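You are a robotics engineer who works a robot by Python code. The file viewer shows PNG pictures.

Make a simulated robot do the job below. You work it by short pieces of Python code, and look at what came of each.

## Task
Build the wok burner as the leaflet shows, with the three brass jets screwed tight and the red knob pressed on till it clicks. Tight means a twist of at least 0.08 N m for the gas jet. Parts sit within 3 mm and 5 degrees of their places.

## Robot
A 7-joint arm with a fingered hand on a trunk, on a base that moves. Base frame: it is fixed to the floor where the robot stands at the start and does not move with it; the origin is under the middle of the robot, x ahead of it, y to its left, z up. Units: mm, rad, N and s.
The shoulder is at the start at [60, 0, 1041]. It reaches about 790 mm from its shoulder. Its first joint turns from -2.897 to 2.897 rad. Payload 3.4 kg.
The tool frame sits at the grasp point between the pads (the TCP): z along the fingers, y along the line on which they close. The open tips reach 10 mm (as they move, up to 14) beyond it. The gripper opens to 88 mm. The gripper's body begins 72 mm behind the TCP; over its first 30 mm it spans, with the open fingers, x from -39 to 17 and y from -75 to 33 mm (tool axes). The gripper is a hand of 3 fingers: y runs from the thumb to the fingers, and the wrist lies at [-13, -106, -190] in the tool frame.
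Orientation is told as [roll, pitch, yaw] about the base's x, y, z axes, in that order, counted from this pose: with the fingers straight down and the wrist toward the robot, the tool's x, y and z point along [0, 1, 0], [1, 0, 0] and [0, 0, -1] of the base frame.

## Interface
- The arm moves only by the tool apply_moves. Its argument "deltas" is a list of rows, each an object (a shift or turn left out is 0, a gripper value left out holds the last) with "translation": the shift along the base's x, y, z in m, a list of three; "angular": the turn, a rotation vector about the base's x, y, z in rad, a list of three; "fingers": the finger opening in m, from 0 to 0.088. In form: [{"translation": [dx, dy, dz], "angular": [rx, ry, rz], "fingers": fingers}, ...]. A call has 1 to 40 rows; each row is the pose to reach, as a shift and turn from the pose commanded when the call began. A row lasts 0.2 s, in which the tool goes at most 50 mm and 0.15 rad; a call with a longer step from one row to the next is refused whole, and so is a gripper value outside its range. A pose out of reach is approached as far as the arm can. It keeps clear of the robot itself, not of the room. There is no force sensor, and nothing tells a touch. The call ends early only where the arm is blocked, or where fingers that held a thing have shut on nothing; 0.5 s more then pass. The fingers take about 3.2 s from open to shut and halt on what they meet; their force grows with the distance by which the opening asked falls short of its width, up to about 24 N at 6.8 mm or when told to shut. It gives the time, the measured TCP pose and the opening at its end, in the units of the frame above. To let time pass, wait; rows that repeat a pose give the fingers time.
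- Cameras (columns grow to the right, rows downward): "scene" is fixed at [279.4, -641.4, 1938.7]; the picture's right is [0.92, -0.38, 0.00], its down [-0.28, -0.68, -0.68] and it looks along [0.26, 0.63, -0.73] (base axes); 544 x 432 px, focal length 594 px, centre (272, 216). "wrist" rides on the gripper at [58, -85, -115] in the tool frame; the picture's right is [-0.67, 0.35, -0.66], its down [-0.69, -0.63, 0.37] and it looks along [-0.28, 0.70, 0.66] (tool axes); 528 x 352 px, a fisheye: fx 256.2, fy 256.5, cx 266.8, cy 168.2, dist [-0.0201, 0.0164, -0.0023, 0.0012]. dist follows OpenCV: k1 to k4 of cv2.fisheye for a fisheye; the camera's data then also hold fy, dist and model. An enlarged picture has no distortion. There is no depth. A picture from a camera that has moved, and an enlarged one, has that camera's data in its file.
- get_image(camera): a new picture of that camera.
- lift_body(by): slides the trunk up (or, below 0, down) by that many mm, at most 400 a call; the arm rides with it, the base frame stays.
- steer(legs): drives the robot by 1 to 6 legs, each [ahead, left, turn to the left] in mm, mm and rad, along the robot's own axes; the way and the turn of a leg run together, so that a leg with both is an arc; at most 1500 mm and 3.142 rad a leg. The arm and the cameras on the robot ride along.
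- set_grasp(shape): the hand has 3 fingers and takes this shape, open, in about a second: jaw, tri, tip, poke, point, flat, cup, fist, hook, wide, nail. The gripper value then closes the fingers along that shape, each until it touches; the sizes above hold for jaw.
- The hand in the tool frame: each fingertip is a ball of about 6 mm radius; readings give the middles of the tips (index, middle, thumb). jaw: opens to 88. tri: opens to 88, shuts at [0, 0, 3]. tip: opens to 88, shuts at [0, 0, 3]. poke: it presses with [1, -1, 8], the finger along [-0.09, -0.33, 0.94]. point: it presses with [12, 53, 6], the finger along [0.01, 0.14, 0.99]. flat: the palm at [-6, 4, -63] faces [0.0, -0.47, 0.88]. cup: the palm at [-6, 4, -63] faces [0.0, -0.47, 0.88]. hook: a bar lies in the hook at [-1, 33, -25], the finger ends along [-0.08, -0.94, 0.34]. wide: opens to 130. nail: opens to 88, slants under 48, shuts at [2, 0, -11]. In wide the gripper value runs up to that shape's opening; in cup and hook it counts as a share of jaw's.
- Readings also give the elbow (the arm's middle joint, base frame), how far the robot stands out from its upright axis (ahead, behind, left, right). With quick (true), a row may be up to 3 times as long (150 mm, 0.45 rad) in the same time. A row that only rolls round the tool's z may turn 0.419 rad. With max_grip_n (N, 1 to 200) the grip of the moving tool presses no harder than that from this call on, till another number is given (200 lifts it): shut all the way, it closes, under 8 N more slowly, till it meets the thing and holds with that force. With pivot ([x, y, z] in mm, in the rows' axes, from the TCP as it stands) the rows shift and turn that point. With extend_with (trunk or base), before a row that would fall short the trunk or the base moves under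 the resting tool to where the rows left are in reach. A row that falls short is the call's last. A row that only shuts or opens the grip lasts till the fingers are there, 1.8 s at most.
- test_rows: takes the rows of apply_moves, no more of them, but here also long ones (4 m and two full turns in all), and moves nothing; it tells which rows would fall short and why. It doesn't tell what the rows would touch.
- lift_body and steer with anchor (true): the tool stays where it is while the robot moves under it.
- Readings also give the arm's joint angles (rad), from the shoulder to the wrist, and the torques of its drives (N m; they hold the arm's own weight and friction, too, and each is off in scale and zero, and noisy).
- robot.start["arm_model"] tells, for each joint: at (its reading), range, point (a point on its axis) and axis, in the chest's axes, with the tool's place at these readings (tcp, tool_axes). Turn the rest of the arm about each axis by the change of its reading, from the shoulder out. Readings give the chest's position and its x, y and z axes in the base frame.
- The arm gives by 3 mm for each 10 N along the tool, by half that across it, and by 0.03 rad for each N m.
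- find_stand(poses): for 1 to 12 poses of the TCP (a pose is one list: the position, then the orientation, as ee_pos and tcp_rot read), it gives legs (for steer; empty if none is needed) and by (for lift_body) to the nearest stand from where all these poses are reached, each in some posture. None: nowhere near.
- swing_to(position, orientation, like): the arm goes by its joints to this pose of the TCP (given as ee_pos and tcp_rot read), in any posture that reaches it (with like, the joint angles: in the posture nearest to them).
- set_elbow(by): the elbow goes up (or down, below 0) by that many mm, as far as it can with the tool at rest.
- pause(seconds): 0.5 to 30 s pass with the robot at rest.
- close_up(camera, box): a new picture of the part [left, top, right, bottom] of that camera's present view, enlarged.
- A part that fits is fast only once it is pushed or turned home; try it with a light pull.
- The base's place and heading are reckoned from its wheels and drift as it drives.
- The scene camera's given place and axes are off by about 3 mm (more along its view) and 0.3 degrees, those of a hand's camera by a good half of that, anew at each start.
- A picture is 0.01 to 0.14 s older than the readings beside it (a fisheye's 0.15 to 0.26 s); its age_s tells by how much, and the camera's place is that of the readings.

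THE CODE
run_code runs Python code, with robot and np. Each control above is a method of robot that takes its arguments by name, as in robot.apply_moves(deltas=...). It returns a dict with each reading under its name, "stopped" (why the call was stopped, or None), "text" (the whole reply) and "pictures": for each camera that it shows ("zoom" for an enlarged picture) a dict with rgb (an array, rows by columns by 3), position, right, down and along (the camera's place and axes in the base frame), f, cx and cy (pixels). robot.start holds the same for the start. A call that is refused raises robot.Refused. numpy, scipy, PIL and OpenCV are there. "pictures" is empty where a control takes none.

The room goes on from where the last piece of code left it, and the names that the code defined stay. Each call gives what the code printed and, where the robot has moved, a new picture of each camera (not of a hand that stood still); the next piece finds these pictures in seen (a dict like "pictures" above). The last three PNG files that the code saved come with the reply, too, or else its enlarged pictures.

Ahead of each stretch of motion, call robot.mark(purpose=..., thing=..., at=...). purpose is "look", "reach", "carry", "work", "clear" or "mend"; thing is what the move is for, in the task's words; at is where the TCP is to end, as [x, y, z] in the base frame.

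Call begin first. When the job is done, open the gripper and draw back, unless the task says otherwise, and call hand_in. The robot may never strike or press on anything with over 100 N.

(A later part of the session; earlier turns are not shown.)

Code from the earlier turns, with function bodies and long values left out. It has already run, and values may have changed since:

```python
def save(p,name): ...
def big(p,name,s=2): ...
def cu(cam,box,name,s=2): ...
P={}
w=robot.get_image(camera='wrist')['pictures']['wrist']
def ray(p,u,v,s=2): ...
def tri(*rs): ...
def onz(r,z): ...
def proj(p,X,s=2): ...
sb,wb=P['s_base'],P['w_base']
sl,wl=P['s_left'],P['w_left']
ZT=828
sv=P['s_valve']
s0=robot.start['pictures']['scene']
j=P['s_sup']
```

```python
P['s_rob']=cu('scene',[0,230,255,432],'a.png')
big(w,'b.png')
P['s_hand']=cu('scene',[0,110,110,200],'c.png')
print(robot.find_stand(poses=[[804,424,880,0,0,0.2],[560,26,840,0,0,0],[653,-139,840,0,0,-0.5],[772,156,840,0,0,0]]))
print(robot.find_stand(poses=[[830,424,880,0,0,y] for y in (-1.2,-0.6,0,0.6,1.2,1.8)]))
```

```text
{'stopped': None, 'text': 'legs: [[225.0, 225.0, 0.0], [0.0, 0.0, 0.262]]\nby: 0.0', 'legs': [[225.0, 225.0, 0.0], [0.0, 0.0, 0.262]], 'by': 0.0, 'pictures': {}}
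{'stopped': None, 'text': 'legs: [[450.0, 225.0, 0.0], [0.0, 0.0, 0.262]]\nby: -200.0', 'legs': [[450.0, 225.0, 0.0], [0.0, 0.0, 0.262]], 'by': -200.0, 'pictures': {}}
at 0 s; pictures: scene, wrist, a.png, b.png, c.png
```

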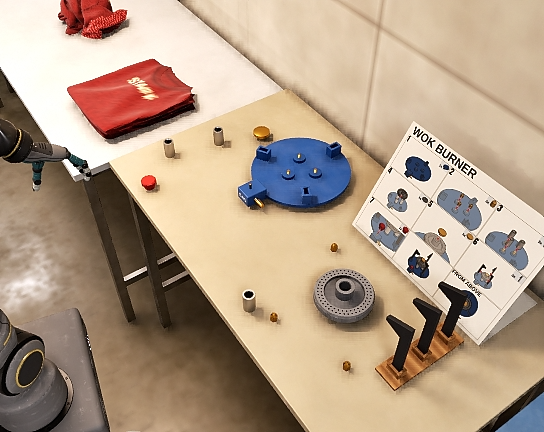

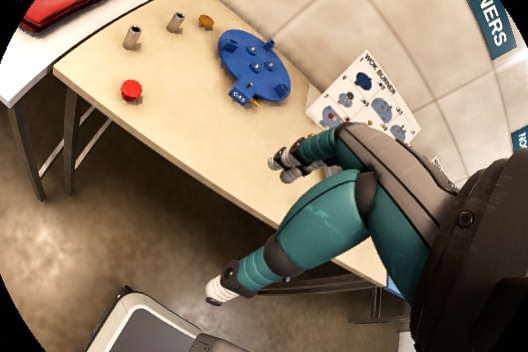

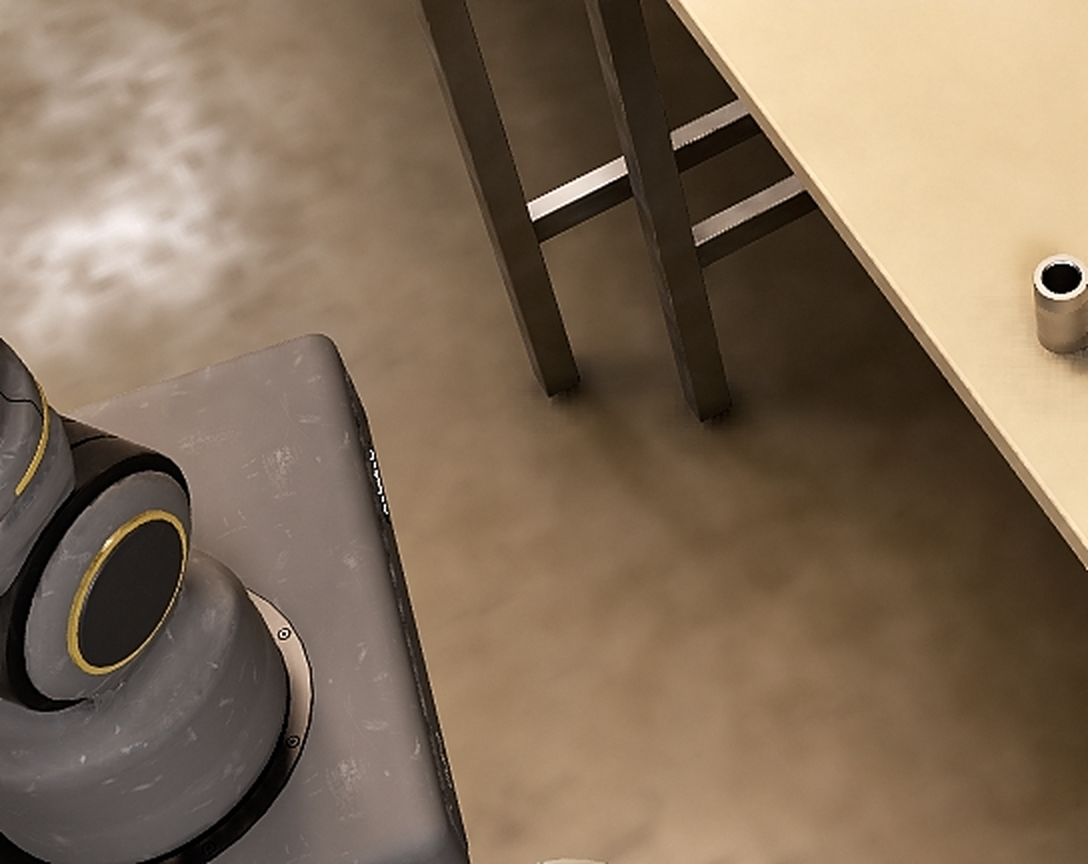

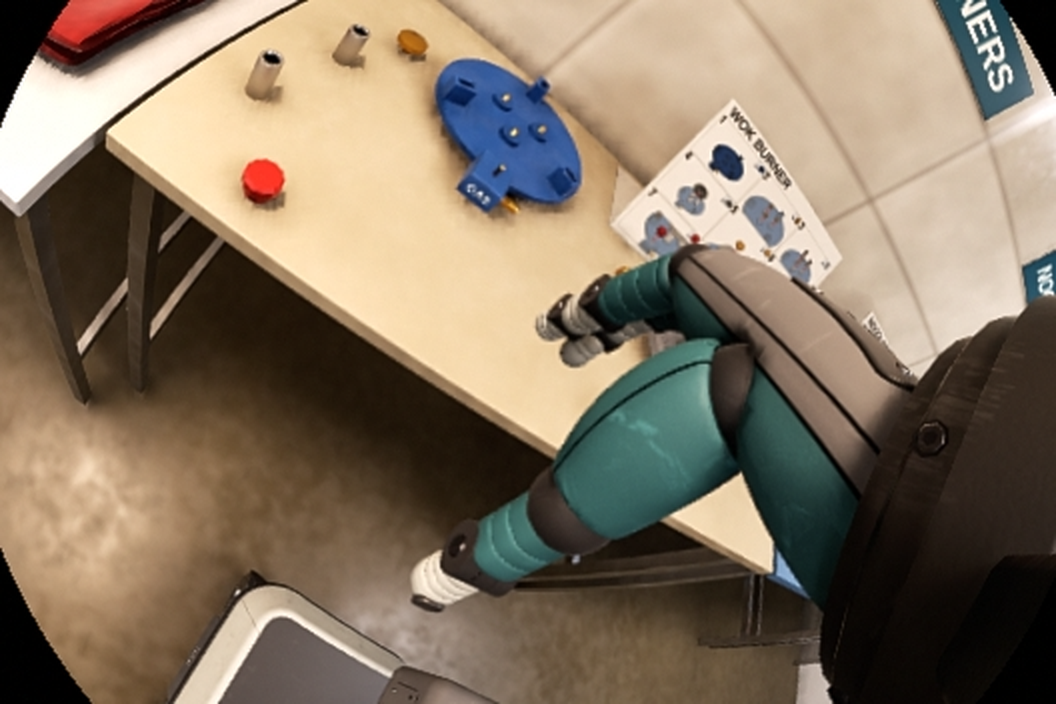

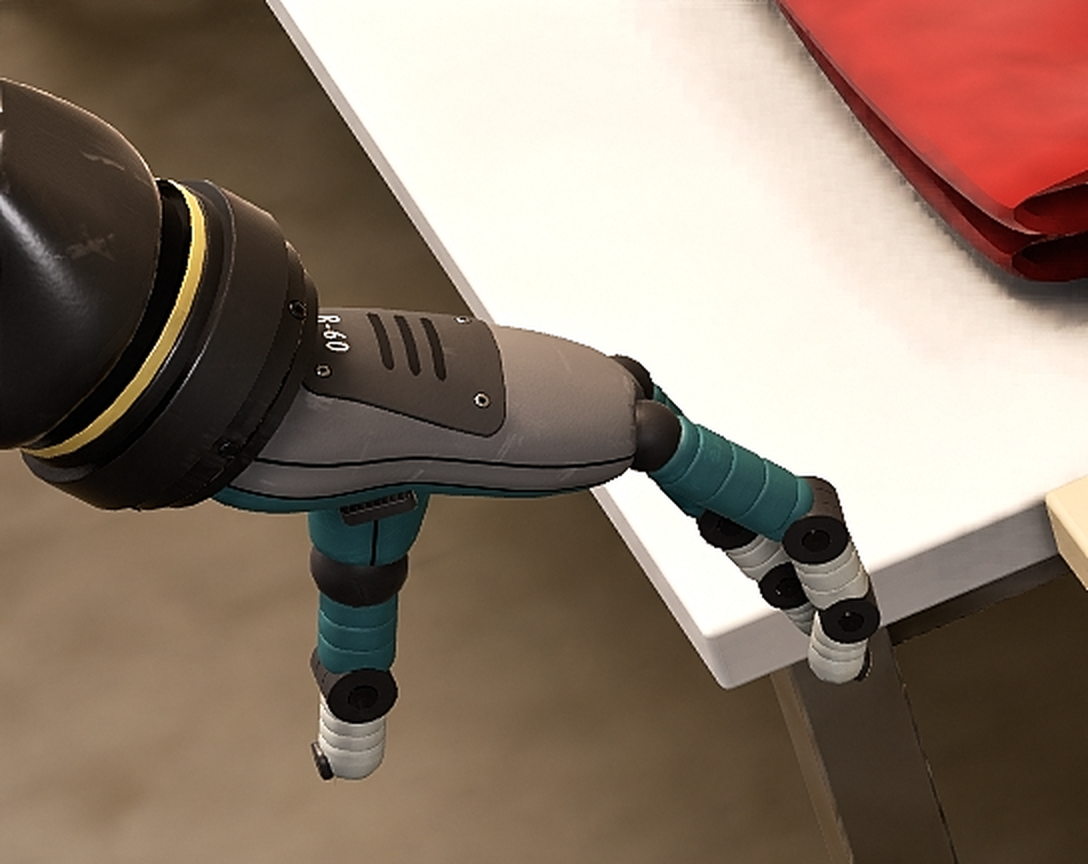

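```python
from scipy.spatial.transform import Rotation as Rot
from scipy.optimize import least_squares
import cv2
j=P['s_rob']
for z in (860,880,890): print(z,[onz(ray(j,*uv),z) for uv in [(330,338),(465,860),(75,410),(313,690),(250,590),(200,862)]])
print('legs',[onz(ray(j,*uv),0) for uv in [(703,424),(553,398)]])
def fray(p,u,v,s=2):
    K=np.array([[p['f'],0,p['cx']],[0,p['fy'],p['cy']],[0,0,1.]])
    x=cv2.fisheye.undistortPoints(np.array([[[u/s,v/s]]],float),K,np.array(p['dist'],float))[0,0]
    d=p['along']+p['right']*x[0]+p['down']*x[1]
    return np.array(p['position'],float),d/np.linalg.norm(d)
for z in (200,300): print('base corner',onz(fray(w,252,574),z),onz(fray(w,400,665),z),onz(fray(w,170,695),z))
print('table right corner',onz(fray(w,772,572),810), 'leg', onz(fray(w,515,585),0))
AM=robot.start['arm_model']
q0=np.array(AM['at']);rng=np.array(AM['range']);pts=np.array(AM['point']);axs=np.array(AM['axis']);axs/=np.linalg.norm(axs,axis=1)[:,None]
tcp0=np.array(AM['tcp']);R0m=np.array(AM['tool_axes']).T
def rod(a,t):
    K=np.array([[0,-a[2],a[1]],[a[2],0,-a[0]],[-a[1],a[0],0]])
    return np.eye(3)+np.sin(t)*K+(1-np.cos(t))*K@K
def fk(q):
    R=np.eye(3);t=np.zeros(3);PP=[];AA=[]
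    for i in range(7):
        PP.append(R@pts[i]+t);AA.append(R@axs[i])
        Ri=rod(axs[i],q[i]-q0[i]);ti=pts[i]-Ri@pts[i]
        t=R@ti+t;R=R@Ri
    return R@tcp0+t,R@R0m,np.array(PP),np.array(AA)
def jac(q):
    p,R,PP,AA=fk(q)
    return np.vstack([np.cross(AA,p-PP).T,AA.T]),p,R,PP
RD=np.array([[0,1,0],[1,0,0],[0,0,-1.]]).T
def Rt(rpy): return Rot.from_euler('xyz',rpy).as_matrix()@RD
def ik(p,R,q,it=60):
    q=q.copy()
    for k in range(it):
        J,pp,RR,_=jac(q)
        e=np.r_[(p-pp)/300,Rot.from_matrix(R@RR.T).as_rotvec()]
        if np.linalg.norm(e)<1e-3: break
        J=J.copy();J[:3]/=300
        for _ in range(2):
            dq=J.T@np.linalg.solve(J@J.T+1e-3*np.eye(6),e)
            bad=((q<=rng[:,0]+1e-6)&(dq<0))|((q>=rng[:,1]-1e-6)&(dq>0))
            if not bad.any(): break
            J[:,bad]=0
        dq*=min(1,0.3/max(abs(dq).max(),1e-9))
        q=np.clip(q+dq,rng[:,0],rng[:,1])
    return q,np.linalg.norm(e)
p,R,PP,AA=fk(np.array([0,0,0,0.035,0,0,0]));print(p,PP,AA)
```

```text
860 [array([168.15, 194.61, 860.  ]), array([ 174.93, -101.51,  860.  ]), array([ 43.6 , 199.91, 860.  ]), array([127.35,   3.97, 860.  ]), array([108.6 ,  66.26, 860.  ]), array([ 68.2 , -58.37, 860.  ])]
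880 [array([170.22, 179.11, 880.  ]), array([ 176.87, -111.52,  880.  ]), array([ 47.97, 184.31, 880.  ]), array([130.17,  -8.  , 880.  ]), array([111.77,  53.13, 880.  ]), array([ 72.11, -69.18, 880.  ])]
890 [array([171.25, 171.36, 890.  ]), array([ 177.83, -116.53,  890.  ]), array([ 50.15, 176.51, 890.  ]), array([131.58, -13.98, 890.  ]), array([113.35,  46.57, 890.  ]), array([ 74.07, -74.59, 890.  ])]
legs [array([369.9 , 642.43,   0.  ]), array([252.92, 720.04,   0.  ])]
base corner [215.52 222.82 200.  ] [ 223.26 -136.6   200.  ] [-78.06 230.56 200.  ]
base corner [207.77 239.88 300.  ] [214.74 -83.95 300.  ] [-56.75 246.86 300.  ]
table right corner [ 574.34 -429.42  810.  ] leg [ 615.29 -460.74    0.  ]
[109.76  10.88 786.53] [[  60.7    -0.9  -153.2 ]
 [  60.91   -1.07    0.3 ]
 [  60.94   -1.15   78.45]
 [  95.31   -1.33  260.67]
 [  64.7    -1.37  361.31]
 [  72.27   -1.62  572.41]
 [  74.84   -1.73  642.35]] [[-0.    0.   -1.  ]
 [-0.    1.    0.  ]
 [ 0.   -0.    1.  ]
 [-0.    1.    0.  ]
 [ 0.04 -0.    1.  ]
 [-0.    1.    0.  ]
 [ 0.04 -0.    1.  ]]
at 0 s; pictures: none, as the robot has not moved
```

```python
# refine table edge
pe1=cu('scene',[95,140,185,212],'a.png'); pe2=cu('scene',[240,360,330,432],'b.png')
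TH=0.197
U=np.array([np.cos(TH),np.sin(TH),0]);V=np.array([-np.sin(TH),np.cos(TH),0]);Z=np.array([0,0,1.])
studs={'A':np.array([816.85,463.4,866]),'B':np.array([763.1,415.5,866]),'C':np.array([831.8,392.6,866])}
def yawrange(pl):
    az=np.arctan2(pl[1],pl[0]-60)
    q,e=ik(pl,Rt([0,0,az]),np.array([-az,0.8,0,1.4,0,0.3,0]),200)
    out=[]
    for s in (-1,1):
        qq=q.copy();y=az
        while abs(y-az)<3:
            q2,e=ik(pl,Rt([0,0,y+s*0.05]),qq)
            if e>2e-3 or q2[3]<0.55: break
            qq=q2;y+=s*0.05
        out.append(np.degrees(y))
    return np.round(out),q
for v0 in (150,200,250):
  for n,s in studs.items():
    pl=np.array([s@U-258,s@V-v0,868-1040.6])
    print(v0,n,yawrange(pl))
```

```text
150 A (array([-63.,  77.]), array([-0.21,  0.78,  0.02,  1.38,  0.  ,  0.34, -0.03]))
150 B (array([-103.,  115.]), array([-0.15,  0.55,  0.03,  1.77,  0.01,  0.18, -0.04]))
150 C (array([-79.,  79.]), array([-0.08,  0.74,  0.02,  1.46,  0.  ,  0.3 , -0.03]))
200 A (array([-74.,  78.]), array([-0.12,  0.74,  0.02,  1.44,  0.  ,  0.31, -0.03]))
200 B (array([-114.,  112.]), array([-0.05,  0.53,  0.04,  1.81,  0.01,  0.16, -0.04]))
200 C (array([-84.,  77.]), array([ 0.  ,  0.72,  0.02,  1.48,  0.  ,  0.29, -0.03]))
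250 A (array([-82.,  76.]), array([-0.04,  0.72,  0.02,  1.48,  0.  ,  0.29, -0.03]))
250 B (array([-122.,  110.]), array([ 0.05,  0.52,  0.04,  1.82,  0.01,  0.15, -0.04]))
250 C (array([-89.,  72.]), array([ 0.09,  0.72,  0.02,  1.48,  0.  ,  0.29, -0.03]))
at 0 s; pictures: a.png, b.png
```

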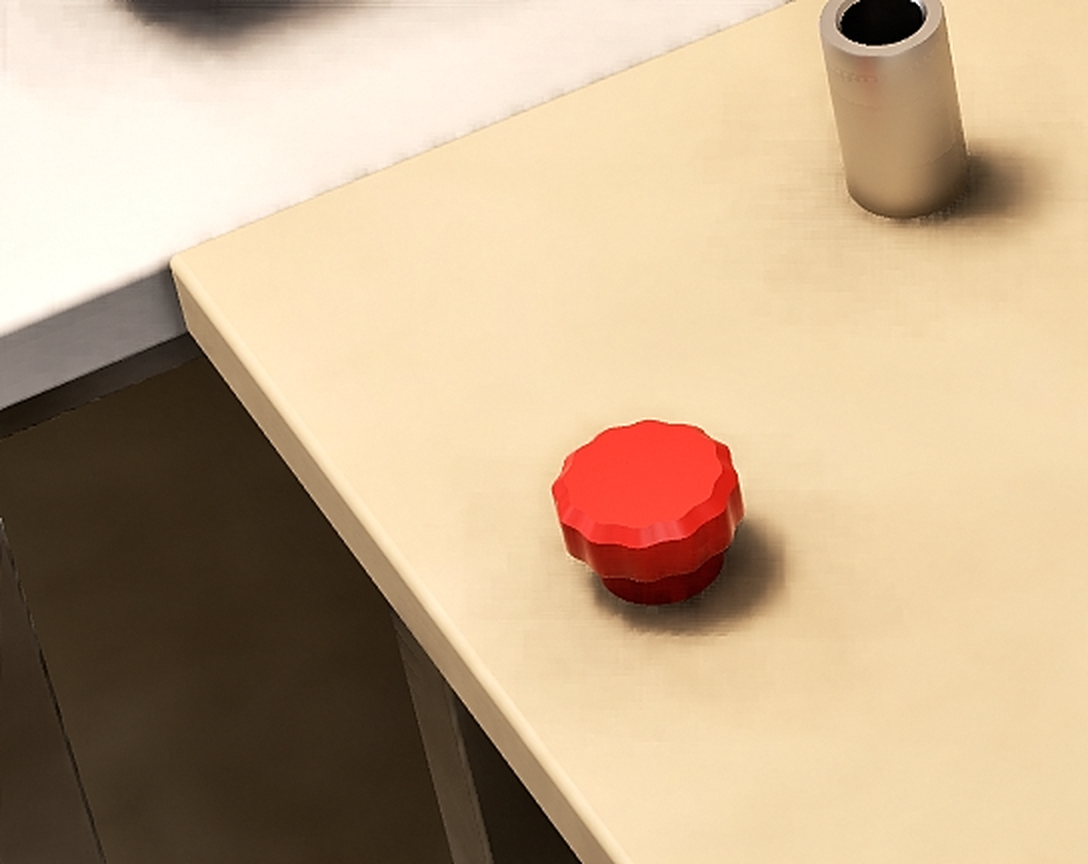

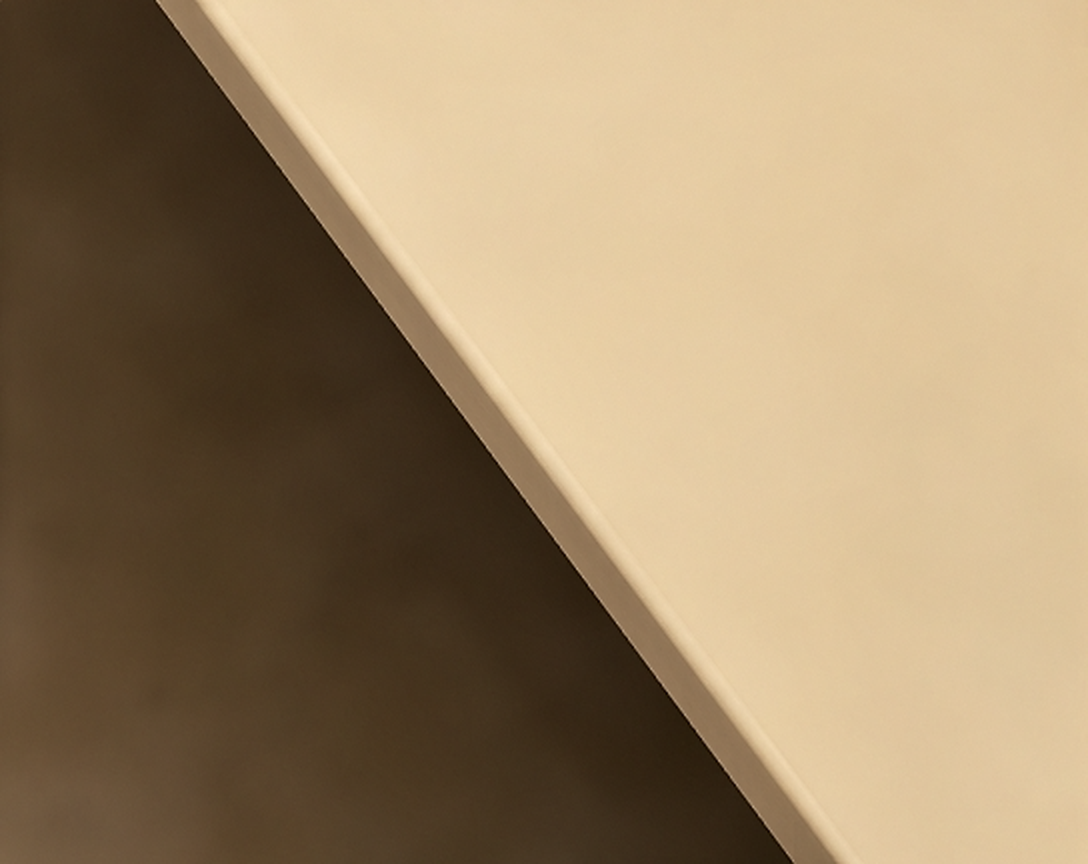

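```python
E=[onz(ray(pe1,172,264),829),onz(ray(pe1,612,862),829),onz(ray(pe2,198,0),829),onz(ray(pe2,838,862),829)]
print([(e@U,e@V) for e in E])
P['s_cap']=cu('scene',[235,112,290,156],'a.png')
tgt=250*U+200*V
th=TH-0.003
M=np.array([[np.sin(th)/th,-(1-np.cos(th))/th],[(1-np.cos(th))/th,np.sin(th)/th]])
leg=np.linalg.solve(M,tgt[:2]-np.array([-0.6,1.9]));print(leg)
assert min(e@U for e in E)>455
robot.mark(purpose='reach',thing='brass jet',at=[772,156,840])
r=robot.steer(legs=[[float(leg[0]),float(leg[1]),float(th)]])
print(r['text'])
```

```text
[(np.float64(458.7469940580726), np.float64(600.1614211235011)), (np.float64(460.6443870207028), np.float64(368.67977438489385)), (np.float64(467.42265257073205), np.float64(-146.7948638687861)), (np.float64(469.4822868272922), np.float64(-331.9820795465648))]
[229.56 222.36]
time_s: 2.4
ee_pos: [373.8, 609.1, 1096.6]
tcp_rot: [-0.001, 0.0, 0.175]
gripper_width: 87.7
shape: jaw
fingertips: [[4.6, 49.8, 1.8], [-8.6, 49.8, 2.9], [-0.1, -50.0, 1.2]]
joint angles: [-0.803, -0.079, 0.565, 1.801, -0.613, 1.314, 1.501]
joint torques: [-0.32, -4.67, -0.41, -4.85, -0.49, -0.11, 0.01]
elbow: [260.9, 265.1, 1302.8]
trunk travel left (down, up): [-514.0, 76.0]
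robot x, y, heading: [217.1, 239.7, 0.176]
stands out: [286.0, 275.0, 415.0, 270.0]
chest position: [211.8, 237.9, 1041.3]
chest axes: [[0.9846, 0.1748, 0.0007], [-0.1748, 0.9846, -0.0011], [-0.0009, 0.001, 1.0]]
at 2 s; pictures: scene, wrist, a.png
```

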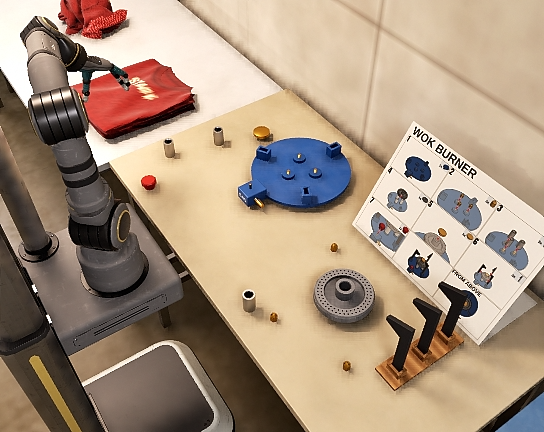

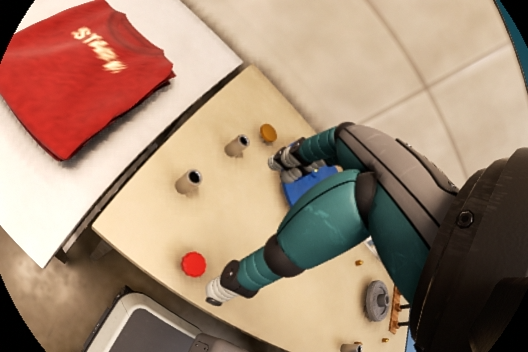

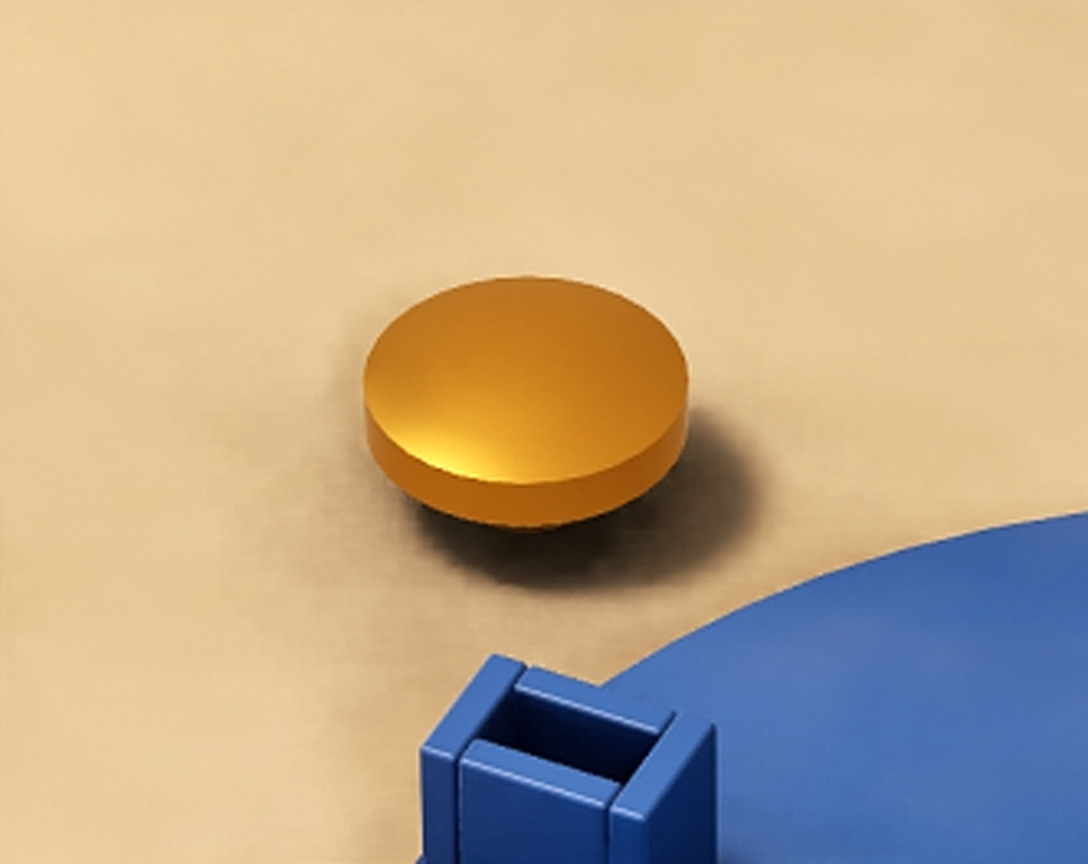

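```python
last=r
ST={}  # rest states
ST[0]=robot.start; ST[1]=r
for k in P: P[k]['st']=0; P[k]['cam']='scene' if k[0]=='s' else 'wrist'
cur=1
def shot(key,cam,box,name=None,s=2):
    p=robot.close_up(camera=cam,box=[float(b) for b in box])['pictures']['zoom']
    p['st']=cur;p['cam']=cam;P[key]=p
    if name: big(p,name,s)
    return p
shot('w1_left','wrist',[165,100,285,220],'a.png')
shot('w1_right','wrist',[325,250,425,350],'b.png')
shot('w1_knob','wrist',[150,220,238,308],'c.png')
def toolT(r): return np.array(r['ee_pos'],float),Rt(r['tcp_rot'])
for k in ('w_left','w1_left'):
    p=P[k];t,R=toolT(ST[p['st']])
    print(R.T@(p['position']-t)); print(np.round(R.T@np.array([p['right'],p['down'],p['along']]).T,4).tolist())
```

```text
[  57.49  -83.94 -115.2 ]
[[-0.6709, -0.685, -0.2842], [0.3488, -0.6296, 0.6942], [-0.6545, 0.3665, 0.6614]]
[  58.06  -86.09 -113.36]
[[-0.6689, -0.6856, -0.287], [0.3476, -0.6299, 0.6946], [-0.6571, 0.3649, 0.6596]]
at 2 s; pictures: a.png, b.png, c.png
```

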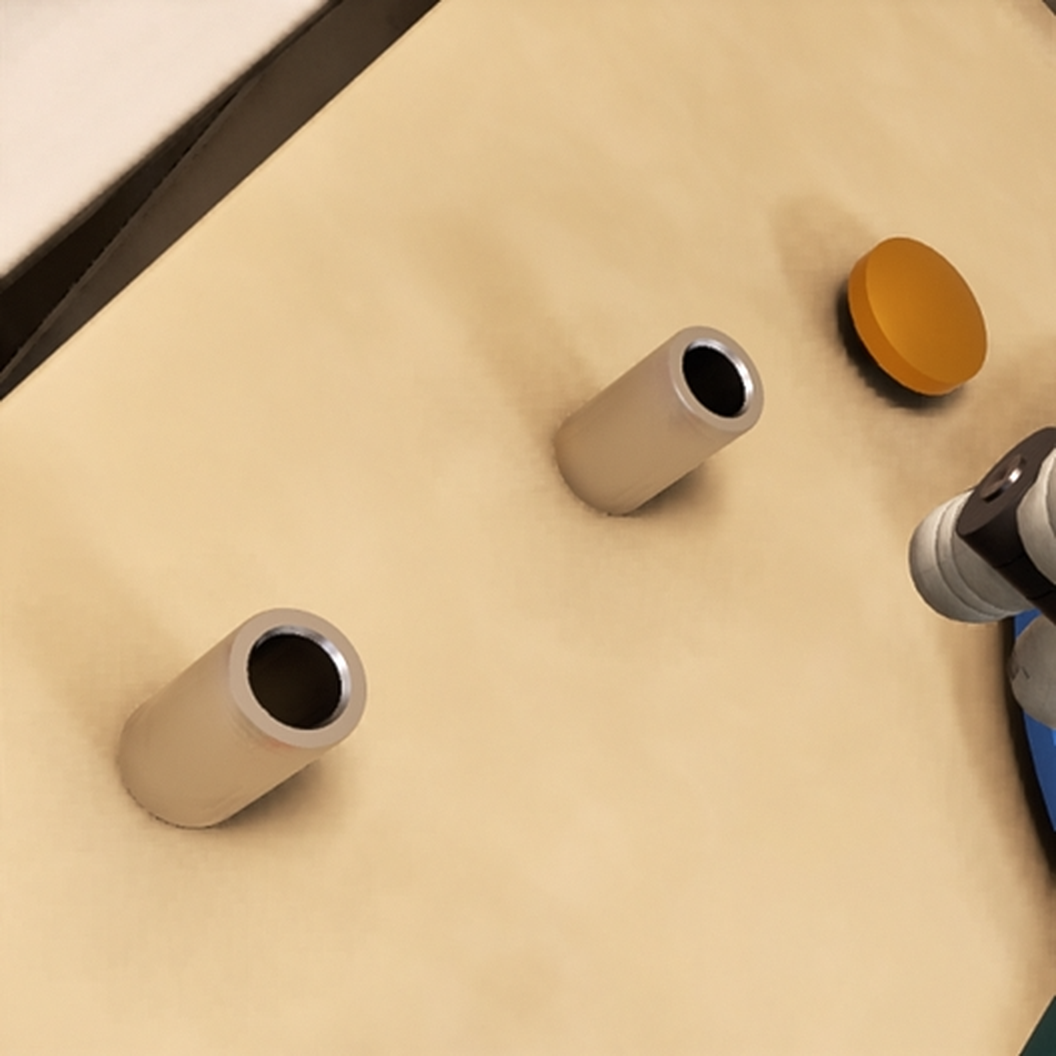

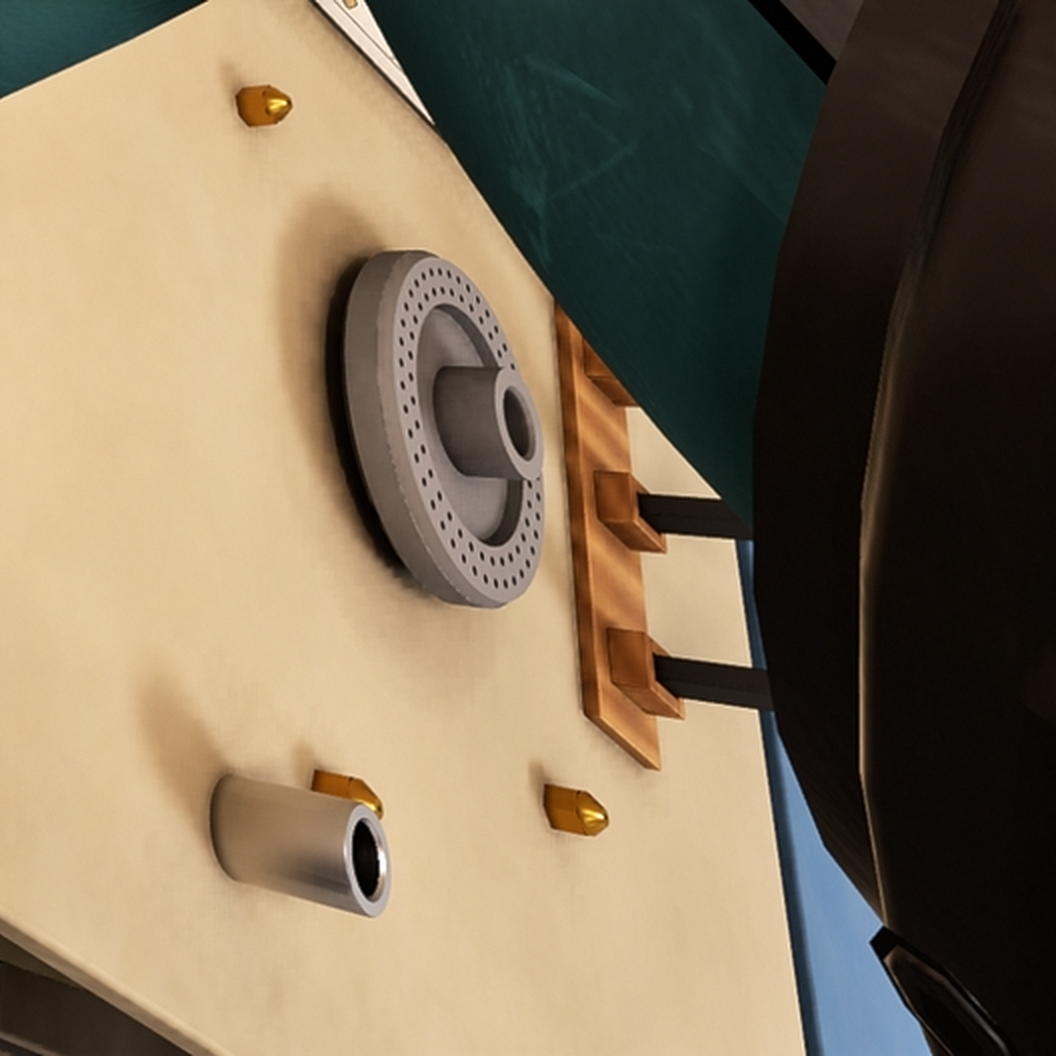

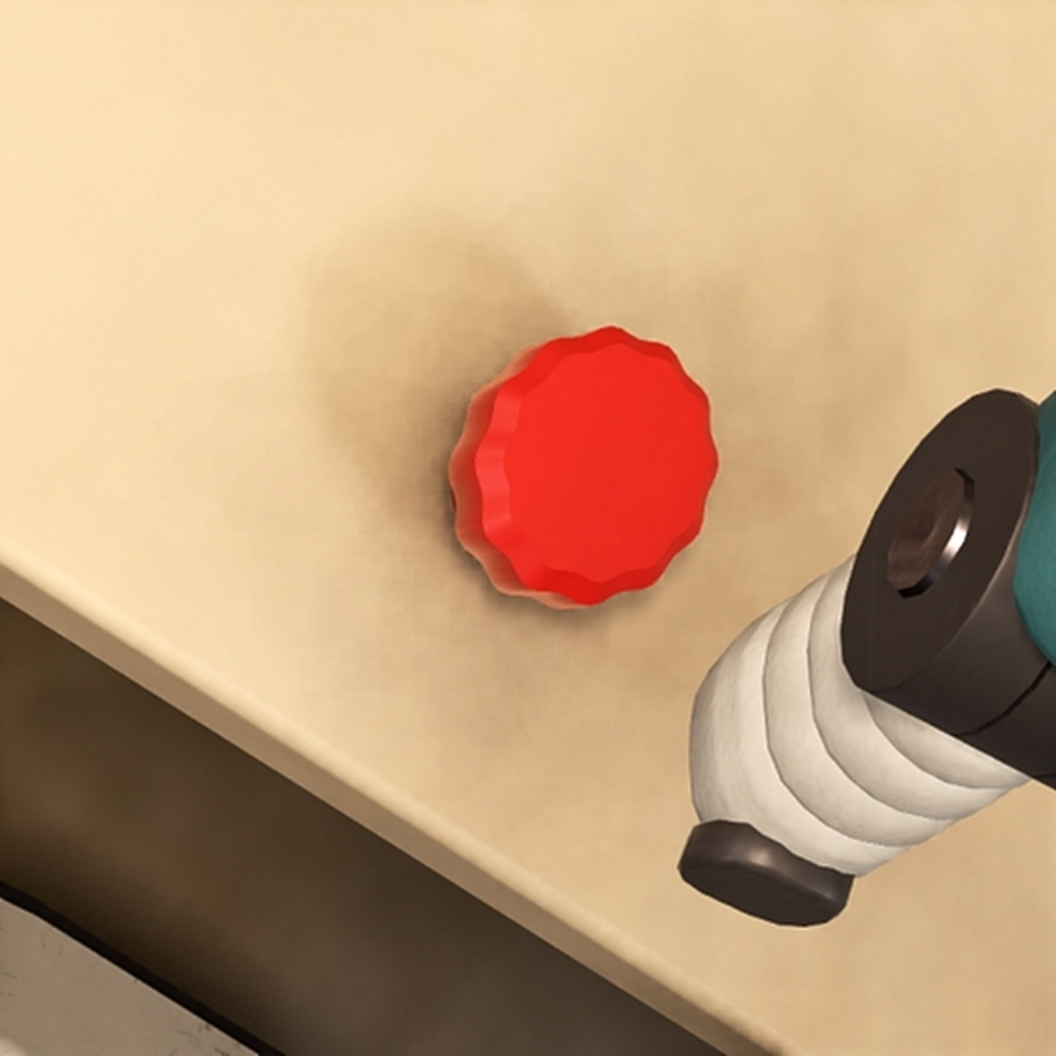

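```python
par={};pri={};OBS=[]
def setp(n,v,s=None):
    v=np.atleast_1d(np.array(v,float));par[n]=v.copy()
    pri[n]=(v.copy(),np.ones_like(v)*(np.array(s,float) if s is not None else 100.))
setp('sc_t',[0,0,0],[8,8,4]);setp('sc_r',[0,0,0],[0.006,0.006,0.015])
setp('w_t',[0,0,0],2.0);setp('w_r',[0,0,0],0.0035)
setp('stand0',[0,0,0],[8,8,0.015])
STAND={0:'stand0'}
def Rz(a): return np.array([[np.cos(a),-np.sin(a),0],[np.sin(a),np.cos(a),0],[0,0,1.]])
def rv(v):
    t=np.linalg.norm(v)
    return np.eye(3) if t<1e-12 else rod(np.array(v)/t,t)
def camR(p):
    if 'R' not in p:
        R=np.array([p['right'],p['down'],p['along']]).T
        u,s,vt=np.linalg.svd(R);p['R']=u@vt
    return p['R']
def cc(p,pr=None):
    pr=pr or par
    R=camR(p);t=np.array(p['position'],float)
    if p['cam']=='scene':
        R=rv(pr['sc_r'])@R;t=t+pr['sc_t']
    else:
        t=t+R@pr['w_t'];R=R@rv(pr['w_r'])
        n='n%d'%p['st']
        if n in pr: t=t+pr[n][:3];R=rv(pr[n][3:])@R
        if p['st'] in STAND:
            s=pr[STAND[p['st']]];Q=Rz(s[2]);c=np.array([200,200,0.])
            t=Q@(t-c)+c+[s[0],s[1],0];R=Q@R
    return dict(position=t,right=R[:,0],down=R[:,1],along=R[:,2],f=p['f'],cx=p['cx'],cy=p['cy'])
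def need(key):
    p=P[key]
    if p['cam']=='wrist' and 'n%d'%p['st'] not in par: setp('n%d'%p['st'],np.zeros(6),[.25]*3+[0.0006]*3)
def ob(key,fn,uv,sig=2.5):
    need(key)
    nm=fn if isinstance(fn,str) else getattr(fn,'nm','fn')
    if isinstance(fn,str): fn=(lambda n:lambda pr:pr[n][:3])(fn)
    uv=np.array(uv,float)
    OBS.append((key,nm,lambda pr,c:(proj(c,fn(pr))-uv)/sig))
def solve(free=None,show=True,obs=None):
    obs=obs or OBS
    names=list(free or par);sz=[len(par[n]) for n in names];off=np.r_[0,np.cumsum(sz)]
    sc=np.concatenate([np.where(pri[n][1]<0.1,0.002,1.) for n in names])
    def un(x):
        pr=dict(par)
        for i,n in enumerate(names): pr[n]=x[off[i]:off[i+1]]
        return pr
    # dependency tracking
    class Tr(dict):
        def __getitem__(s,k): s.used.add(k);return dict.__getitem__(s,k)
    dep={n:[] for n in names};ln=[]
    for i,(k,nm,f) in enumerate(obs):
        t=Tr(par);t.used=set();ln.append(len(f(t,cc(P[k],t))))
        for n in t.used:
            if n in dep: dep[n].append(i)
    ro=np.r_[0,np.cumsum(ln)]
    x=np.concatenate([par[n] for n in names]);m=np.concatenate([pri[n][0] for n in names]);sg=np.concatenate([pri[n][1] for n in names])
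    def ev(pr,idx):
        cs={};out={}
        for i in idx:
            k,nm,f=obs[i]
            if k not in cs: cs[k]=cc(P[k],pr)
            out[i]=f(pr,cs[k])
        return out
    for it in range(8):
        r0=ev(un(x),range(len(obs)));res=np.concatenate([r0[i] for i in range(len(obs))])
        J=np.zeros((len(res),len(x)))
        for a,n in enumerate(names):
            for jx in range(off[a],off[a+1]):
                h=1e-3*sc[jx];x2=x.copy();x2[jx]+=h
                for i,v in ev(un(x2),dep[n]).items(): J[ro[i]:ro[i+1],jx]=(v-r0[i])/h
        wt=1/np.maximum(1,abs(res)/2) if it>0 else np.ones(len(res))
        H=J.T@(J*wt[:,None])+np.diag(1/sg**2);g=J.T@(res*wt)+(x-m)/sg**2
        dx=-np.linalg.solve(H,g);x=x+dx
        if abs(dx/sc).max()<0.01: break
    par.update({n:un(x)[n] for n in names})
    sd=np.sqrt(np.diag(np.linalg.inv(H)));global SD
    SD={n:sd[off[i]:off[i+1]] for i,n in enumerate(names)}
    r0=ev(par,range(len(obs)))
    bad=[(obs[i][0],obs[i][1],round(float(np.sqrt(np.mean(v**2))),1)) for i,v in r0.items() if np.sqrt(np.mean(v**2))>1.8]
    if show: print('rms',np.sqrt(np.mean(np.concatenate(list(r0.values()))**2)).round(2),'bad',bad)
def pp(*ns):
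    for n in ns: print(n,np.round(par[n],4 if abs(par[n]).max()<0.1 else 3).tolist(),'+-',np.round(SD.get(n,0),3).tolist())
for n,v in dict(A=studs['A'],B=studs['B'],C=studs['C'],T1=[498,640,878],T2=[643,637,878],T3=[521,76,878],K=[413,539,853],SP=[646,391,883],H=[727,18,878],CAP=[766,616,848],J1=[560,27,850],J2=[772,156,850],J3=[653,-139,850],VC1=[628,363,865],VC2=[618,408,865]).items(): setp(n,v)
for n,a,b in [('A',(537,232),(531,357)),('B',(405,428),(574,553)),('C',(730,411),(711,538))]: ob('s_base',n,a);ob('w_base',n,b)
for n,a,b,c in [('T1',(363,285),(330,380),(298,678)),('T2',(901,156),(672,324),(717,379))]: ob('s_left',n,a);ob('w_left',n,b);ob('w1_left',n,c)
ob('s_left','K',(150,697));ob('w_left','K',(377,843));ob('w1_knob','K',(610,458))
ob('s_valve','SP',(464,321));ob('w_base','SP',(508,746))
ob('s_valve','VC1',(420,566),5);ob('w_base','VC1',(514,906),5);ob('s_valve','VC2',(254,385),5);ob('w_base','VC2',(366,779),5)
ob('s_j12','T3',(293,306));ob('w1_right','T3',(367,860))
ob('s_j12','J1',(682,605));ob('s_j3','J3',(542,336));ob('s_head','J2',(449,79))
ob('w1_right','J2',(289,104));ob('w1_right','J3',(606,820));ob('w1_right','J1',(380,808),4)
ob('s_head','H',(546,465));ob('w1_right','H',(519,423))
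ob('s_cap','CAP',(526,380));ob('w1_left','CAP',(925,311));ob('w_left','CAP',(874,391),4)
solve();pp(*par)
shot('s_j2','scene',[315,232,353,262],'a.png')
```

```text
rms 0.22 bad []
sc_t [-5.353, -0.638, -0.445] +- [5.337, 7.134, 3.739]
sc_r [-0.0025, 0.0008, -0.0122] +- [0.003, 0.004, 0.003]
w_t [0.195, -0.247, 0.093] +- [1.98, 1.963, 1.957]
w_r [-0.0, -0.0007, -0.0026] +- [0.003, 0.003, 0.003]
stand0 [0.837, 0.554, -0.006] +- [1.925, 2.705, 0.003]
A [827.737, 460.543, 858.497] +- [3.785, 2.986, 3.777]
B [772.953, 412.38, 858.55] +- [3.561, 2.928, 3.643]
C [841.745, 388.716, 858.945] +- [3.828, 3.099, 3.768]
T1 [510.346, 644.33, 867.306] +- [2.836, 2.378, 3.689]
T2 [655.42, 638.993, 867.792] +- [3.291, 2.568, 3.625]
T3 [525.224, 73.511, 869.417] +- [3.14, 3.762, 3.379]
K [422.454, 541.305, 843.969] +- [2.552, 2.358, 3.675]
SP [654.743, 388.78, 876.567] +- [3.113, 2.799, 3.343]
H [726.546, 5.858, 876.881] +- [3.743, 3.999, 3.671]
CAP [779.128, 615.447, 838.73] +- [3.686, 2.817, 3.82]
J1 [563.194, 22.879, 842.065] +- [3.349, 3.933, 3.65]
J2 [776.804, 148.806, 841.957] +- [3.803, 3.593, 3.765]
J3 [654.514, -145.664, 843.018] +- [3.819, 4.453, 3.894]
VC1 [635.957, 360.368, 858.897] +- [3.189, 2.991, 3.55]
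VC2 [627.249, 406.344, 858.086] +- [3.159, 2.889, 3.568]
n0 [0.0008, 0.0005, -0.0202, 0.0, 0.0001, -0.0] +- [0.25, 0.25, 0.249, 0.001, 0.001, 0.001]
n1 [0.0037, 0.0003, 0.0227, -0.0, -0.0001, 0.0001] +- [0.25, 0.25, 0.249, 0.001, 0.001, 0.001]
at 2 s; pictures: a.png
```

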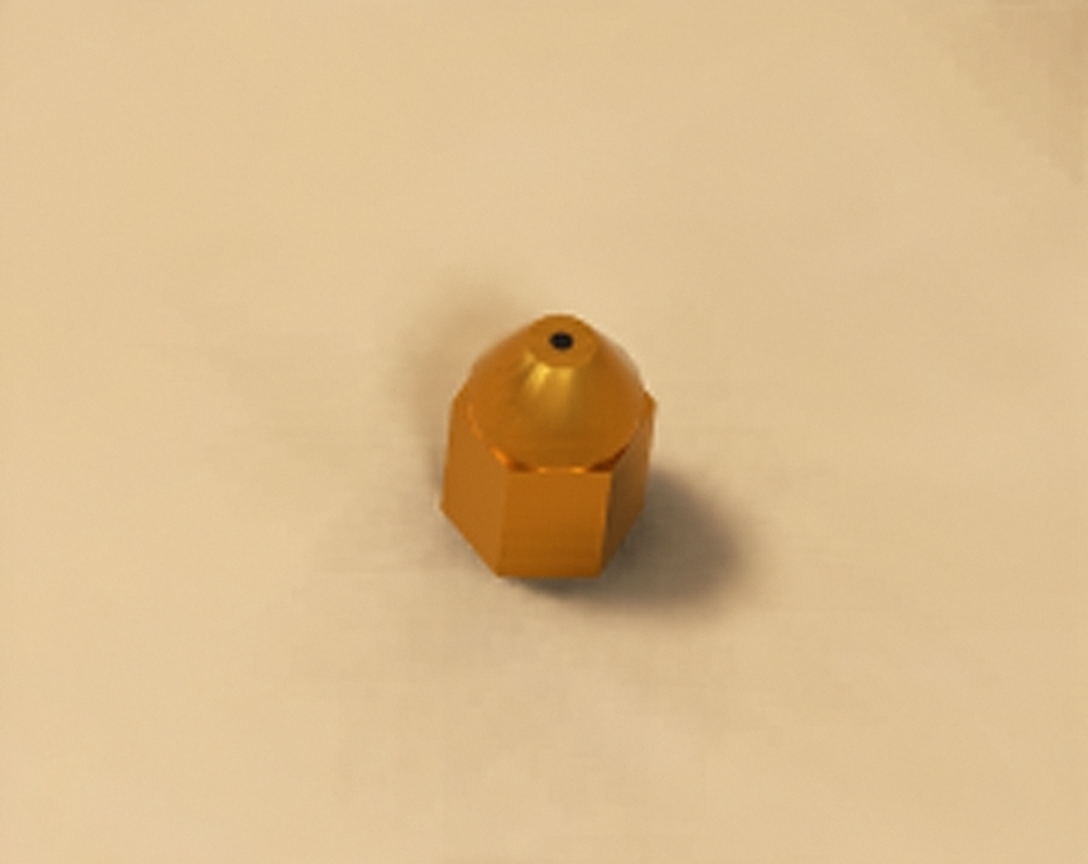

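```python
setp('jet',[8.6,14,22],3)  # corner radius, hex height, total height
def jc(n,k,top):
    def f(pr):
        R,hh,H=pr['jet'];a=pr[n+'a'][0]+k*np.pi/3
        return pr[n]+np.array([R*np.cos(a),R*np.sin(a),-H+(hh if top else 0)])
    f.nm=n+'c';return f
def hexobs(key,n,bot,top,sig=3):
    c=cc(P[key]);R,hh,H=par['jet']
    L=[(uv,0) for uv in bot]+[(uv,1) for uv in top]
    an=[]
    for uv,t in L:
        x=onz(ray(c,*uv),par[n][2]-H+hh*t)-par[n];an.append(np.arctan2(x[1],x[0]))
    if n+'a' not in par: setp(n+'a',np.angle(np.sum(np.exp(6j*np.array(an))))/6,1)
    for (uv,t),a in zip(L,an): ob(key,jc(n,int(round((a-par[n+'a'][0])/(np.pi/3))),t),uv,sig)
ob('s_j2','J2',(561,341))
hexobs('s_j2','J2',[(442,507),(498,576),(601,577)],[(453,402),(507,472),(611,474),(657,405)])
hexobs('s_j12','J1',[(625,708),(671,742),(728,726)],[(624,653),(671,687),(730,671),(741,621)])
hexobs('s_j3','J3',[(452,464),(520,509),(590,481)],[(461,400),(528,445),(600,418),(607,347),(469,327)])
setp('zt',820);setp('tube_h',50)
def con(nm,f): OBS.append(('s_base',nm,lambda pr,c:np.atleast_1d(f(pr))))
for n in ('J1','J2','J3'): con(n+'z',(lambda n:lambda pr:(pr[n][2]-pr['zt'][0]-pr['jet'][2])/0.2)(n))
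for n in ('T1','T2','T3'): con(n+'z',(lambda n:lambda pr:(pr[n][2]-pr['zt'][0]-pr['tube_h'][0])/0.2)(n))
con('ABz',lambda pr:np.array([pr['A'][2]-pr['B'][2],pr['A'][2]-pr['C'][2]])/0.08)
solve();pp('jet','zt','tube_h','J2');print([np.degrees(par[n+'a'])+30 for n in ('J1','J2','J3')])

# motion helpers
MT=np.array([58,-85,-115.])
MRs=[]
def upd_mount():
    global MR
    u,s,vt=np.linalg.svd(np.mean([m[0] for m in MRs],0));MR=u@vt
def addm(r,p):
    t,R=toolT(r);MRs.append((R.T@camR(p),R.T@(p['position']-t)));upd_mount()
addm(ST[0],P['w_left']);addm(ST[1],P['w1_left'])
def toolC(p):
    R=camR(p)@MR.T;return p['position']-R@MT,R
def rpy(R): return Rot.from_matrix(R@RD.T).as_euler('xyz')
cp,cR=toolC(P['w1_left']);cf=88.
print(cp,np.round(rpy(cR),4).tolist())
def mkrows(poses):
    rows=[]
    for p,R,f in poses:
        d={'translation':[float(x) for x in (p-cp)/1000],'angular':[float(x) for x in Rot.from_matrix(R@cR.T).as_rotvec()]}
        if f is not None: d['fingers']=float(f)/1000
        rows.append(d)
    return rows
def after(r,quiet=False):
    global cur,last,mp,mR,W
    cur+=1;ST[cur]=r;last=r
    W=r['pictures'].get('wrist') or robot.get_image(camera='wrist')['pictures']['wrist']
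    W['st']=cur;W['cam']='wrist';r['W']=W
    addm(r,W);mp,mR=toolC(W);r['cmd']=(cp.copy(),cR.copy())
    if not quiet:
        print('st',cur,'t',r['time_s'],'stopped',r['stopped'],'| tcp',mp,'rpy',np.degrees(rpy(mR)),'| err',mp-cp,np.degrees(Rot.from_matrix(mR@cR.T).as_rotvec()),'w',r['gripper_width'])
        print('   tips',r['fingertips'],'q',r['joint angles'],'tq',r['joint torques'],'trunk',r['trunk travel left (down, up)'])
def run(poses,quiet=False,**kw):
    global cp,cR,cf
    r=robot.apply_moves(deltas=mkrows(poses),**kw)
    cp,cR=poses[-1][0].copy(),poses[-1][1].copy()
    for p in poses:
        if p[2] is not None: cf=p[2]
    after(r,quiet)
    extra=[l for l in r['text'].split('\n') if l.split(':')[0] not in robot.start]
    if extra: print('   EXTRA',extra)
    if r['stopped']: cp,cR=mp.copy(),mR.copy()
    return r
def path(wps,R1=None,f=None,v=40,wv=0.13,blend=25,p0=None,R0=None,rs=(0,1),nmin=2):
    p0=cp if p0 is None else p0;R0=cR if R0 is None else R0;R1=R0 if R1 is None else R1
    W_=[np.array(p0,float)]+[np.array(w,float) for w in wps];C=[W_[0]]
    for i in range(1,len(W_)-1):
        a,b,c=W_[i-1],W_[i],W_[i+1];la,lc=np.linalg.norm(a-b),np.linalg.norm(c-b)
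        a=b+(a-b)/la*min(blend,la/2);c=b+(c-b)/lc*min(blend,lc/2)
        C+=[(1-t)**2*a+2*t*(1-t)*b+t*t*c for t in np.linspace(0,1,9)]
    C=np.array(C+[W_[-1]]);S=np.r_[0,np.cumsum(np.linalg.norm(np.diff(C,axis=0),axis=1)+1e-9)]
    w=Rot.from_matrix(R1@R0.T).as_rotvec()
    for n in range(nmin,200):
        sp=np.minimum(1,np.minimum(np.arange(1,n+1),np.arange(n,0,-1))/2.5);sp/=sp.sum();s=np.cumsum(sp)
        sr=np.clip((s-rs[0])/(rs[1]-rs[0]),0,1)
        if sp.max()*S[-1]<=v and np.diff(np.r_[0,sr]).max()*np.linalg.norm(w)<=wv: break
    return [(np.array([np.interp(a*S[-1],S,C[:,k]) for k in range(3)]),rv(w*b)@R0,f) for a,b in zip(s,sr)]
def Ry(deg): return Rt([0,0,np.radians(deg)])
def test(poses): print(robot.test_rows(deltas=mkrows(poses))['text'])
ps=path([[600,500,1040],[735,320,965]],Ry(7),f=34,blend=100)
print(len(ps));test(ps)
```

```text
rms 0.28 bad []
jet [8.644, 13.846, 22.035] +- [0.089, 0.248, 0.331]
zt [819.285] +- [3.643]
tube_h [49.359] +- [0.975]
J2 [775.89, 149.628, 841.301] +- [3.617, 3.333, 3.565]
[array([25.3]), array([5.97]), array([28.16])]
[ 372.79  608.75 1095.1 ] [-0.0027, -0.0005, 0.1746]
14
every row is in reach
fingertips at the last pose, as now bent (base frame): [[784.0, 330.0, 964.0], [787.0, 316.0, 963.0], [687.0, 313.0, 965.0]]
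at 2 s; pictures: scene, wrist
```

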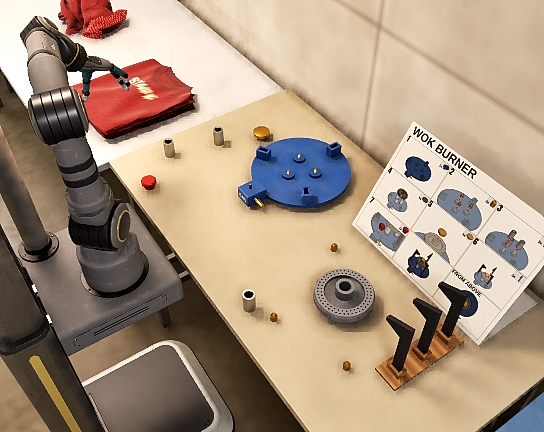

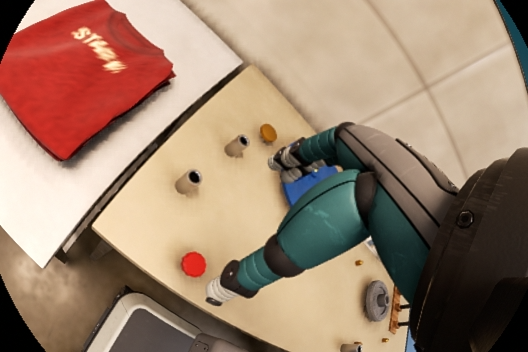

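```python
cR=Rt([0,0,0.1755])
robot.mark(purpose='reach',thing='brass jet',at=[776,150,831])
r=run(path([[600,490,1030],[730,320,955]],Ry(6),f=34,blend=100))
def fproj(p,X):
    c=cc(p);d=np.atleast_2d(np.array(X,float))-c['position']
    x=np.stack([d@c['right'],d@c['down'],d@c['along']],-1)
    if p['cam']=='scene': return np.stack([272+594*x[:,0]/x[:,2],216+594*x[:,1]/x[:,2]],-1)
    rr=np.hypot(x[:,0],x[:,1]);th=np.arctan2(rr,x[:,2]);k=[-0.0201,0.0164,-0.0023,0.0012]
    td=th*(1+k[0]*th**2+k[1]*th**4+k[2]*th**6+k[3]*th**8)
    return np.stack([266.8+256.2*td*x[:,0]/rr,168.2+256.5*td*x[:,1]/rr],-1)
def look(key,cam,X,half,name=None):
    u,v=fproj(W if cam=='wrist' else P['s_base'],X)[0]
    wd,ht=(528,352) if cam=='wrist' else (544,432)
    hv=half if cam=='wrist' else half*432/544
    u=np.clip(u,half,wd-half);v=np.clip(v,hv,ht-hv)
    return shot(key,cam,[u-half,v-hv,u+half,v+hv],name)
CEN=(par['A']+par['B']+par['C'])/3
look('w2_base','wrist',CEN,75,'a.png')
print(fproj(W,[par[n] for n in ('A','B','C','SP','J2','T3','J1','T2','CAP')]))
look('w2_sp','wrist',par['SP'],45,'b.png')
look('w2_tcp','wrist',mp,50,'c.png')
```

```text
st 2 t 5.7 stopped None | tcp [729.04 318.17 954.98] rpy [-0.22  0.03  5.95] | err [-0.96 -1.83 -0.02] [-0.22  0.   -0.05] w 34.3
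   tips [[5.5, 22.9, 4.0], [-8.6, 23.0, 3.0], [0.2, -23.6, 1.6]] q [-0.098, 0.178, -0.148, 1.99, 0.012, 0.33, 0.021] tq [-0.01, -7.22, -0.4, -4.63, -0.08, -0.58, 0.01] trunk [-514.0, 76.0]
   EXTRA ["joints allow a turn about the tool's z of: [0.0, 0.0]"]
[[159.89  80.09]
 [150.25 135.32]
 [206.66 122.17]
 [ 70.18 233.99]
 [300.91 300.69]
 [269.81 494.89]
 [292.32 463.85]
 [-41.24  22.92]
 [ 61.4   19.72]]
at 6 s; pictures: scene, wrist, a.png, b.png, c.png
```

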